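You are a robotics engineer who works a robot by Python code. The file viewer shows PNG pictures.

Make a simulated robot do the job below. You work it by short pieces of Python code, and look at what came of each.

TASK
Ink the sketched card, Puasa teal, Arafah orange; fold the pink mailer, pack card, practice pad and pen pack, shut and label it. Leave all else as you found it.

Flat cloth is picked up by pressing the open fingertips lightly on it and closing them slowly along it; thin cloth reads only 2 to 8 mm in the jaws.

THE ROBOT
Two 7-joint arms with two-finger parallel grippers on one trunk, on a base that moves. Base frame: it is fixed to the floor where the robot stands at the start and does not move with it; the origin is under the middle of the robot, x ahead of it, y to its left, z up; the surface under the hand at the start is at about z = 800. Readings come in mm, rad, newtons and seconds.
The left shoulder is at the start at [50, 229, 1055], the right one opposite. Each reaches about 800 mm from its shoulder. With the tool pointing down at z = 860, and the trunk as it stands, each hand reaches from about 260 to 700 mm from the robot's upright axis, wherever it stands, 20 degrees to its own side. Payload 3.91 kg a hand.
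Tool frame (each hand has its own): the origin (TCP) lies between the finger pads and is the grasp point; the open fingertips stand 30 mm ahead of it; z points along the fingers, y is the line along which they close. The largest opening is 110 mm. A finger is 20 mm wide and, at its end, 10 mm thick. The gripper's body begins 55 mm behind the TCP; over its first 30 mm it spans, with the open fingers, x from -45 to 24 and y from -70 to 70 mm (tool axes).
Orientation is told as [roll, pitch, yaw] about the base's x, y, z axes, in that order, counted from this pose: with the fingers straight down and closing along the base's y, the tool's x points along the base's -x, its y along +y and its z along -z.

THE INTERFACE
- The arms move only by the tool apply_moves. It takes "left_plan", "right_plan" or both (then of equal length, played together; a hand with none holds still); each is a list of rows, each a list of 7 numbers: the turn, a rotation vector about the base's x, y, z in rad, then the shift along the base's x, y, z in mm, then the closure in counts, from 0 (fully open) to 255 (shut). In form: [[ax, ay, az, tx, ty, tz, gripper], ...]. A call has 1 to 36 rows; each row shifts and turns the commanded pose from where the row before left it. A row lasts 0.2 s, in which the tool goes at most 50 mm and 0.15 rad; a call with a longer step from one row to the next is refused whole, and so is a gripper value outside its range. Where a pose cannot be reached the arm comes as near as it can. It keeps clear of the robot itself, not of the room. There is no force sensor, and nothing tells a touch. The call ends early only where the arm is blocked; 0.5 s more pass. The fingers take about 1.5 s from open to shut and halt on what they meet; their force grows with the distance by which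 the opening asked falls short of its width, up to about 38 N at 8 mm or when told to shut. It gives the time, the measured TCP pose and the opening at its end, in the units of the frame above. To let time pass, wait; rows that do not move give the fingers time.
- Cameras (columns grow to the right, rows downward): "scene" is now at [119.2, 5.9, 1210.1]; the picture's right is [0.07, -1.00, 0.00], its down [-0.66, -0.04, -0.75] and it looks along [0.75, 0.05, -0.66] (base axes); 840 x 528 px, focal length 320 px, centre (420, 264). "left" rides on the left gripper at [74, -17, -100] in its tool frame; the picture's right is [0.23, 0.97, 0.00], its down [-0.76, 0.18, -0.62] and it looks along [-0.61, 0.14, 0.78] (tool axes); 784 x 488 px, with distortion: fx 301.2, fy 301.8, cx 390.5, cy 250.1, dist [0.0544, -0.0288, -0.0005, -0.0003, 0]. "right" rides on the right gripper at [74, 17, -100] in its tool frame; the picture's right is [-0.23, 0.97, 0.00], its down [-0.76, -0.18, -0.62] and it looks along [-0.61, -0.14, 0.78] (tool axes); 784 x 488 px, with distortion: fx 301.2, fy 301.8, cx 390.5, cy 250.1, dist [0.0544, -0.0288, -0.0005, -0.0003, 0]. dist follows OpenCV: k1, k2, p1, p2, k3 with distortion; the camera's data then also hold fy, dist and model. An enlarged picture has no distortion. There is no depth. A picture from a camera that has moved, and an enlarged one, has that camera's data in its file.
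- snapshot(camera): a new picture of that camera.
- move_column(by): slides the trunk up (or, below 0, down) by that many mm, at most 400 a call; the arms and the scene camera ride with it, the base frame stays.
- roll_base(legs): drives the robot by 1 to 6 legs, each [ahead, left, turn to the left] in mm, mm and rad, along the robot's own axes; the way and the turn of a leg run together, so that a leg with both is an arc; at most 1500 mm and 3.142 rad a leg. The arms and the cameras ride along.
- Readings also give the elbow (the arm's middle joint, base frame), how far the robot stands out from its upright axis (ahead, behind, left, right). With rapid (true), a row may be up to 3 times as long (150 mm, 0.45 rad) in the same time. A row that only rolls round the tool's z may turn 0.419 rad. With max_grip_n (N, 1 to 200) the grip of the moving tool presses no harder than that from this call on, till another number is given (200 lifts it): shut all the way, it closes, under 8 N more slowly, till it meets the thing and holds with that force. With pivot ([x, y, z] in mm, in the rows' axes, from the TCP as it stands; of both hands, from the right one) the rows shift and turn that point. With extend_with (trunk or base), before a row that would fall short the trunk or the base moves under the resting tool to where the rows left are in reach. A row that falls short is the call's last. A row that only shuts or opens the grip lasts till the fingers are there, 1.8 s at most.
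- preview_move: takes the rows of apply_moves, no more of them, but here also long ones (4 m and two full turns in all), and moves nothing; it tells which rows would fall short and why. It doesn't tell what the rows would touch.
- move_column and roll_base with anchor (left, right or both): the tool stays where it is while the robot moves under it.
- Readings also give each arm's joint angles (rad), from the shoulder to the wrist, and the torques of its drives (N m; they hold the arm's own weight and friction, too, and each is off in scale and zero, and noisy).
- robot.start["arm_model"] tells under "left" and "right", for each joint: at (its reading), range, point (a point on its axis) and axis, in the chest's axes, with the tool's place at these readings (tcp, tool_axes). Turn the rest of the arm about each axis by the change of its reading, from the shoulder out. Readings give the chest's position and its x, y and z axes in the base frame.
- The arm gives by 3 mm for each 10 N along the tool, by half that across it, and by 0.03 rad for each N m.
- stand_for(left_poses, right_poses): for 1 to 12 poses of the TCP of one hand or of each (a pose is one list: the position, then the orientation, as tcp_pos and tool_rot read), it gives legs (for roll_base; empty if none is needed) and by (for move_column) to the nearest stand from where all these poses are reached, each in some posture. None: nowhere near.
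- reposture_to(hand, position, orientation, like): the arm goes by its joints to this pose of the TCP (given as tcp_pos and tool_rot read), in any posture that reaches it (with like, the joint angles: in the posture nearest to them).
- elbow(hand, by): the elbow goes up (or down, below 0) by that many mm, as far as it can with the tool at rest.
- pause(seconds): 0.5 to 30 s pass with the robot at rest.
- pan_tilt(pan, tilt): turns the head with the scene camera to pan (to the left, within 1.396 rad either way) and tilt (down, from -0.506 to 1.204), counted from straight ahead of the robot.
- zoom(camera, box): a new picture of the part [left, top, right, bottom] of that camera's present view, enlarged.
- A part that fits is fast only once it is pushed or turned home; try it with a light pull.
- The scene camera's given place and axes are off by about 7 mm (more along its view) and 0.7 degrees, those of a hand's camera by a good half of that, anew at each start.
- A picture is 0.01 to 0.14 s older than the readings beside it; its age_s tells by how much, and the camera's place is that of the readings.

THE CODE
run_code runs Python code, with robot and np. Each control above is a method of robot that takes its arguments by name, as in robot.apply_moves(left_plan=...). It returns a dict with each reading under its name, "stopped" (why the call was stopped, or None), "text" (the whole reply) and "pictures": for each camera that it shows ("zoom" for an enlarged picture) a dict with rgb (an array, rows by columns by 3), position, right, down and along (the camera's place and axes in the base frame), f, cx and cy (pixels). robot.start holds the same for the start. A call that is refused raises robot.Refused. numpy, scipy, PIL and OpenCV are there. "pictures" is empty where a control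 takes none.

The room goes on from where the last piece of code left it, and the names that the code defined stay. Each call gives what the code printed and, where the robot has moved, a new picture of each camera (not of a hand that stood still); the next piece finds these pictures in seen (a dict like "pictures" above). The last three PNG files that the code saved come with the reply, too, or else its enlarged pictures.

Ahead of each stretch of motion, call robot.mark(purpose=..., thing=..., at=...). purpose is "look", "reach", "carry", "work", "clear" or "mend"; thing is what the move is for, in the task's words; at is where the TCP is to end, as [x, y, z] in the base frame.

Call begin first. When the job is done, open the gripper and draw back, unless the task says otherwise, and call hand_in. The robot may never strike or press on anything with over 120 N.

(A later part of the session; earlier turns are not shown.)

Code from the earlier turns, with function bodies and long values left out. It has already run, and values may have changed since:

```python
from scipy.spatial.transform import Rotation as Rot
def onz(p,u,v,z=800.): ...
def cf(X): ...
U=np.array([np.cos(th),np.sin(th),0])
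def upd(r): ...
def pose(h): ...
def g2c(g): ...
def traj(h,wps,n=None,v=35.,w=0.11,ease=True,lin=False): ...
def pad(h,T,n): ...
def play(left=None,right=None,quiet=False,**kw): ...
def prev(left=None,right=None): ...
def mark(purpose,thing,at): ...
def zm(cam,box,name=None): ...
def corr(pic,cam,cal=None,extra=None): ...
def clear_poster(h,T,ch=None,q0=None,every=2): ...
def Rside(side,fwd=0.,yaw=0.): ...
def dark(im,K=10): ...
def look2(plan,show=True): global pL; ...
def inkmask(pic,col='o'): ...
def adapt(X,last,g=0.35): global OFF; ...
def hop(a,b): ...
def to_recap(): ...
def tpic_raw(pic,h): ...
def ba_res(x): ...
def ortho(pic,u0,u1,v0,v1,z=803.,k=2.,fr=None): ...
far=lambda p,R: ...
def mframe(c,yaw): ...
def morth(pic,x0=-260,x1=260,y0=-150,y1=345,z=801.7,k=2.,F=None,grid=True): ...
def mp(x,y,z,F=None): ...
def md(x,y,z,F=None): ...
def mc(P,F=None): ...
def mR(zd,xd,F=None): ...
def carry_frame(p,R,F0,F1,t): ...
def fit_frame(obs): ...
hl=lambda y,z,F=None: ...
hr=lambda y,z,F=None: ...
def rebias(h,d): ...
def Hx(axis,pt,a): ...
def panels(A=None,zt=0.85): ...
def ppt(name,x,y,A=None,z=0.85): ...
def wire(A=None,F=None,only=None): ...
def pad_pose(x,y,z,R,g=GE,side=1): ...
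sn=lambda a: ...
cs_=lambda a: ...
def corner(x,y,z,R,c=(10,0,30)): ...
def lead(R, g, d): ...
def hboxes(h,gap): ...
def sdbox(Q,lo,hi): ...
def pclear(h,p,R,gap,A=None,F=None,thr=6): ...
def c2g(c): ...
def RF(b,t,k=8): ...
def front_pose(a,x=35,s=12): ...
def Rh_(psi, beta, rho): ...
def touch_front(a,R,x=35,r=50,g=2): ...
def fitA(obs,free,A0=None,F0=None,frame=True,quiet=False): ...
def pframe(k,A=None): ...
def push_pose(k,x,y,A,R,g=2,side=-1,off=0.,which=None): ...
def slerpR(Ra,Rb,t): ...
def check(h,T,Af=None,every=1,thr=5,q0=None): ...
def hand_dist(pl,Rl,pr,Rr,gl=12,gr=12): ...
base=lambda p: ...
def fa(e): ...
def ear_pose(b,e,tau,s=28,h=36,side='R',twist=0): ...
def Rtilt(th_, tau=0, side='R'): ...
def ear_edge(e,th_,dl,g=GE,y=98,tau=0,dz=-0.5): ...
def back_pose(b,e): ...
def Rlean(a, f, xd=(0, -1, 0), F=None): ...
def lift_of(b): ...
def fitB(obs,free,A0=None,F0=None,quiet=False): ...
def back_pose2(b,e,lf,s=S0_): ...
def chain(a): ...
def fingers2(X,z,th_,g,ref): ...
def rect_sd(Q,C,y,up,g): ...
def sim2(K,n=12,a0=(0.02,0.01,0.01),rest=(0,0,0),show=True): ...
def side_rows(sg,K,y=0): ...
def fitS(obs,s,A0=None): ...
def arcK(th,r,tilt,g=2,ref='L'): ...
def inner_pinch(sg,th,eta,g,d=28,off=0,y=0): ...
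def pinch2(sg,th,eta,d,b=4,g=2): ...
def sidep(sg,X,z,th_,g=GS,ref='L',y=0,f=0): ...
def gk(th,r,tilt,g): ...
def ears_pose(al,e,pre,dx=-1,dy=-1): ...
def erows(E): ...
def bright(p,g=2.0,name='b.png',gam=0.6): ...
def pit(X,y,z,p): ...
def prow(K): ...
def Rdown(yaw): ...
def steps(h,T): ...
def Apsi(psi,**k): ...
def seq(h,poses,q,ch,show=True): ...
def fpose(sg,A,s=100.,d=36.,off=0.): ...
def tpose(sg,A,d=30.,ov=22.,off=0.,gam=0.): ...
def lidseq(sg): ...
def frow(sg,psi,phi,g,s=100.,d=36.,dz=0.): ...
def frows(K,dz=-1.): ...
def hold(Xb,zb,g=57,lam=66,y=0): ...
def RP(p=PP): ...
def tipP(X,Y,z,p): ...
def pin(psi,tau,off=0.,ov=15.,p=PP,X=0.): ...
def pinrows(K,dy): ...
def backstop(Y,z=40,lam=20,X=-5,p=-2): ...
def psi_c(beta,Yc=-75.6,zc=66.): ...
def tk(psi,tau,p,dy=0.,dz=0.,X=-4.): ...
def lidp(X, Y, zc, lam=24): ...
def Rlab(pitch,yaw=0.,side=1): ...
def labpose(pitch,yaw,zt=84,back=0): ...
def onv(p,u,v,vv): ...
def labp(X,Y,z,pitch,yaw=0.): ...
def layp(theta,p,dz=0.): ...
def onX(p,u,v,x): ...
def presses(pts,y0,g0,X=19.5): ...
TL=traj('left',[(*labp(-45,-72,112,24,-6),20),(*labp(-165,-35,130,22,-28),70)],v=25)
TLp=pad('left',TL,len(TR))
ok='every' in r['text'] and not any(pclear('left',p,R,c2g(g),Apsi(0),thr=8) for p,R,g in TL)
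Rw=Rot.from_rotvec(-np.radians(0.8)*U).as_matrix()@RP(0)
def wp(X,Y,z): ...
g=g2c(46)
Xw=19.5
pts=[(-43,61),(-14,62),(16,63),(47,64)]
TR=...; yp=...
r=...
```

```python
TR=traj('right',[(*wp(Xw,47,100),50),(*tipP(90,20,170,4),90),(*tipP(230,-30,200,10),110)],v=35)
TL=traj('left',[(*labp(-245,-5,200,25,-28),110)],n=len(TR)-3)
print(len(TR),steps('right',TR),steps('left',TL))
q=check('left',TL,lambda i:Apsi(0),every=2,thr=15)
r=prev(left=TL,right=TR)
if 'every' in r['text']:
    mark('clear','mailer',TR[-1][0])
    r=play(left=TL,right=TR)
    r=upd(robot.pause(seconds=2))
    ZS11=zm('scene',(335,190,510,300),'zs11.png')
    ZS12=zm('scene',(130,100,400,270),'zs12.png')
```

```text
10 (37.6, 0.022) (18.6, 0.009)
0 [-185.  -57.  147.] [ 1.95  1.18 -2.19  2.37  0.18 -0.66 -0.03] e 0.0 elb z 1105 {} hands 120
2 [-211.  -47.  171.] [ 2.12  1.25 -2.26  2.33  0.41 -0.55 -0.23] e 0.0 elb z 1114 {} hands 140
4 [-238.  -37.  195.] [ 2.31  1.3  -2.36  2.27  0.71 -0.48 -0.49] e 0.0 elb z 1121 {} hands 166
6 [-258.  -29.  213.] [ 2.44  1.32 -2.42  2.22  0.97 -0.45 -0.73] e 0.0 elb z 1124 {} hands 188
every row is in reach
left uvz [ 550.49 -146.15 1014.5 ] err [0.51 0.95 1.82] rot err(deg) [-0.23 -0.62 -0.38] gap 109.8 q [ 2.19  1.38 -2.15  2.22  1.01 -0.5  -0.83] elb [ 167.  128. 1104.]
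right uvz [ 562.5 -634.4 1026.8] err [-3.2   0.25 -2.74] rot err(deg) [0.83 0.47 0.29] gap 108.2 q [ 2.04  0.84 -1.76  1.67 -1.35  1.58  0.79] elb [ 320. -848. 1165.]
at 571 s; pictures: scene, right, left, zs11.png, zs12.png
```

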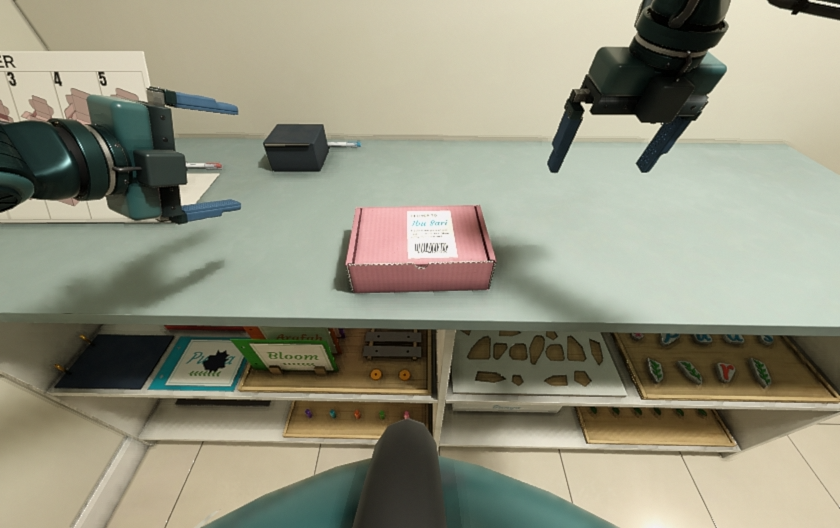

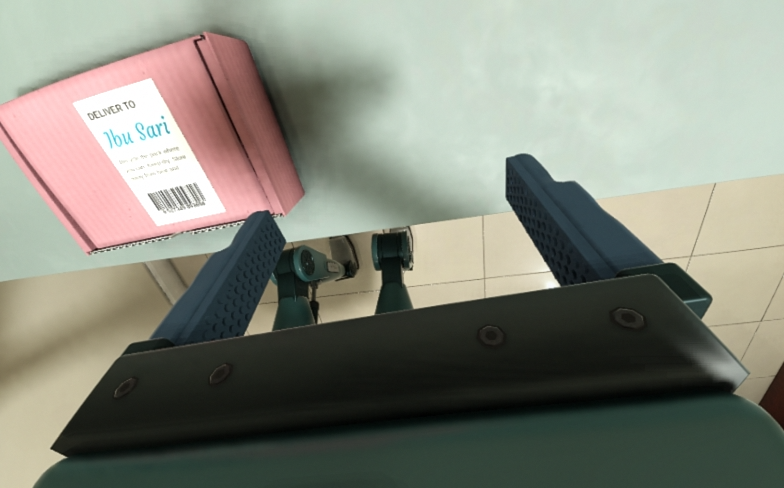

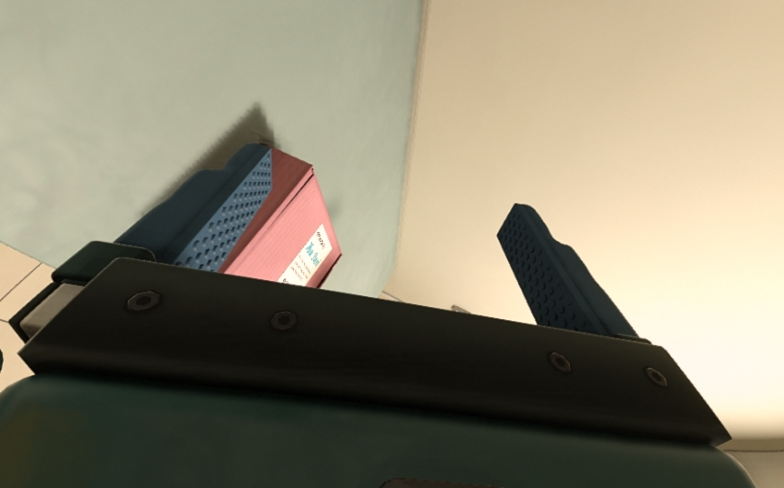

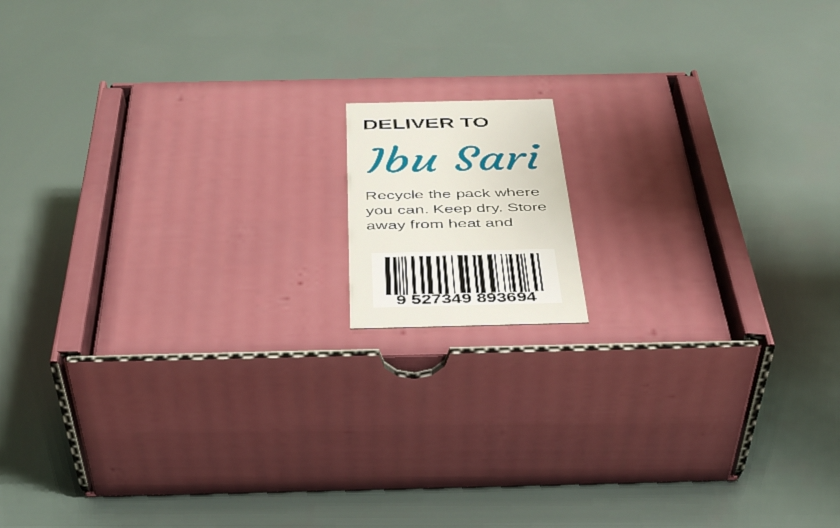

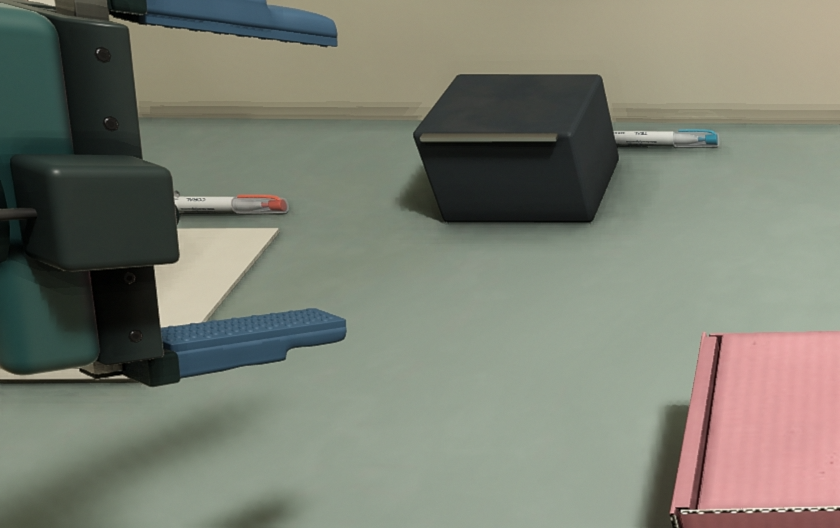

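```python
ZL13=zm('left',(230,200,375,290),'zl13.png')
ZR13=zm('right',(0,20,380,257),'zr13.png')
c=corr(ZS11,'scene')
for uv in [(346,103),(553,99),(588,323),(351,328)]: print('lab',mc(onz(c,*uv,865.5)).round(1))
for uv in [(102,81),(696,71),(773,337),(51,360)]: print('box',mc(onz(c,*uv,866)).round(1))
c=corr(ZS12,'scene'); print('dispenser',cf(onz(c,444,222,800)).round(1),cf(onz(c,594,222,800)).round(1))
```

```text
lab [-21.1  59.2  65.5]
lab [55.6 59.5 65.5]
lab [ 55.1 -59.1  65.5]
lab [-20.1 -59.1  65.5]
box [-112.5   74.9   66. ]
box [111.4  74.9  66. ]
box [112.3 -67.6  66. ]
box [-112.7  -71.    66. ]
dispenser [896.4 -36.1 800. ] [ 898.5 -155.1  800. ]
at 571 s; pictures: zl13.png, zr13.png
```

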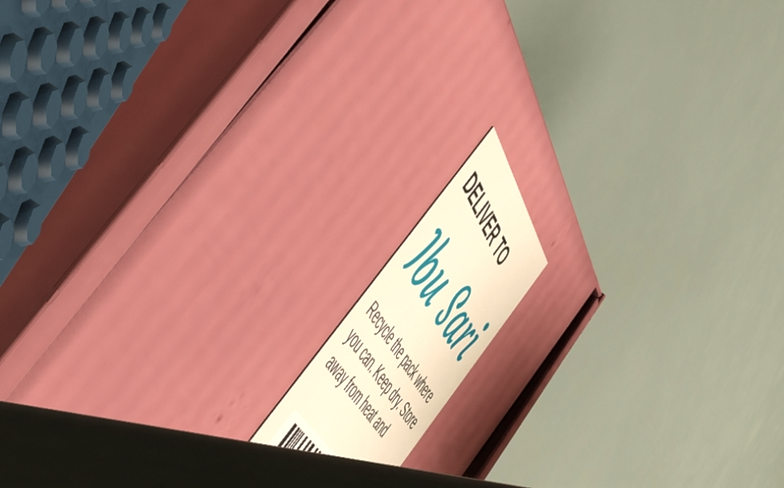

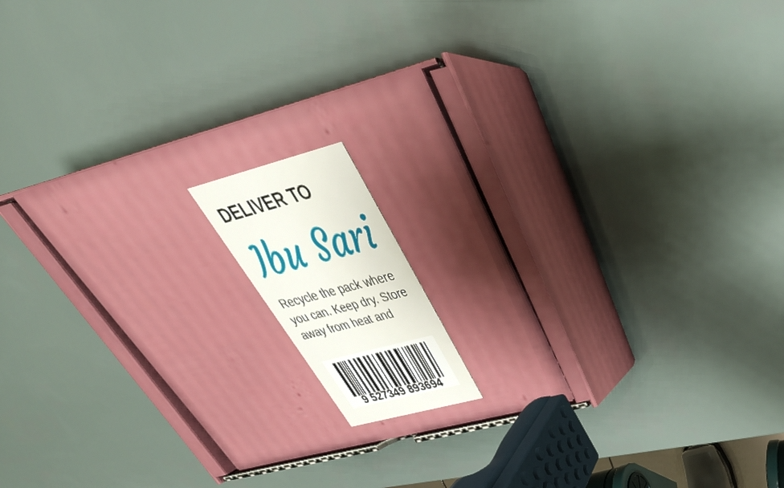

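Request:
hand_in()

```text
Handed in.
```

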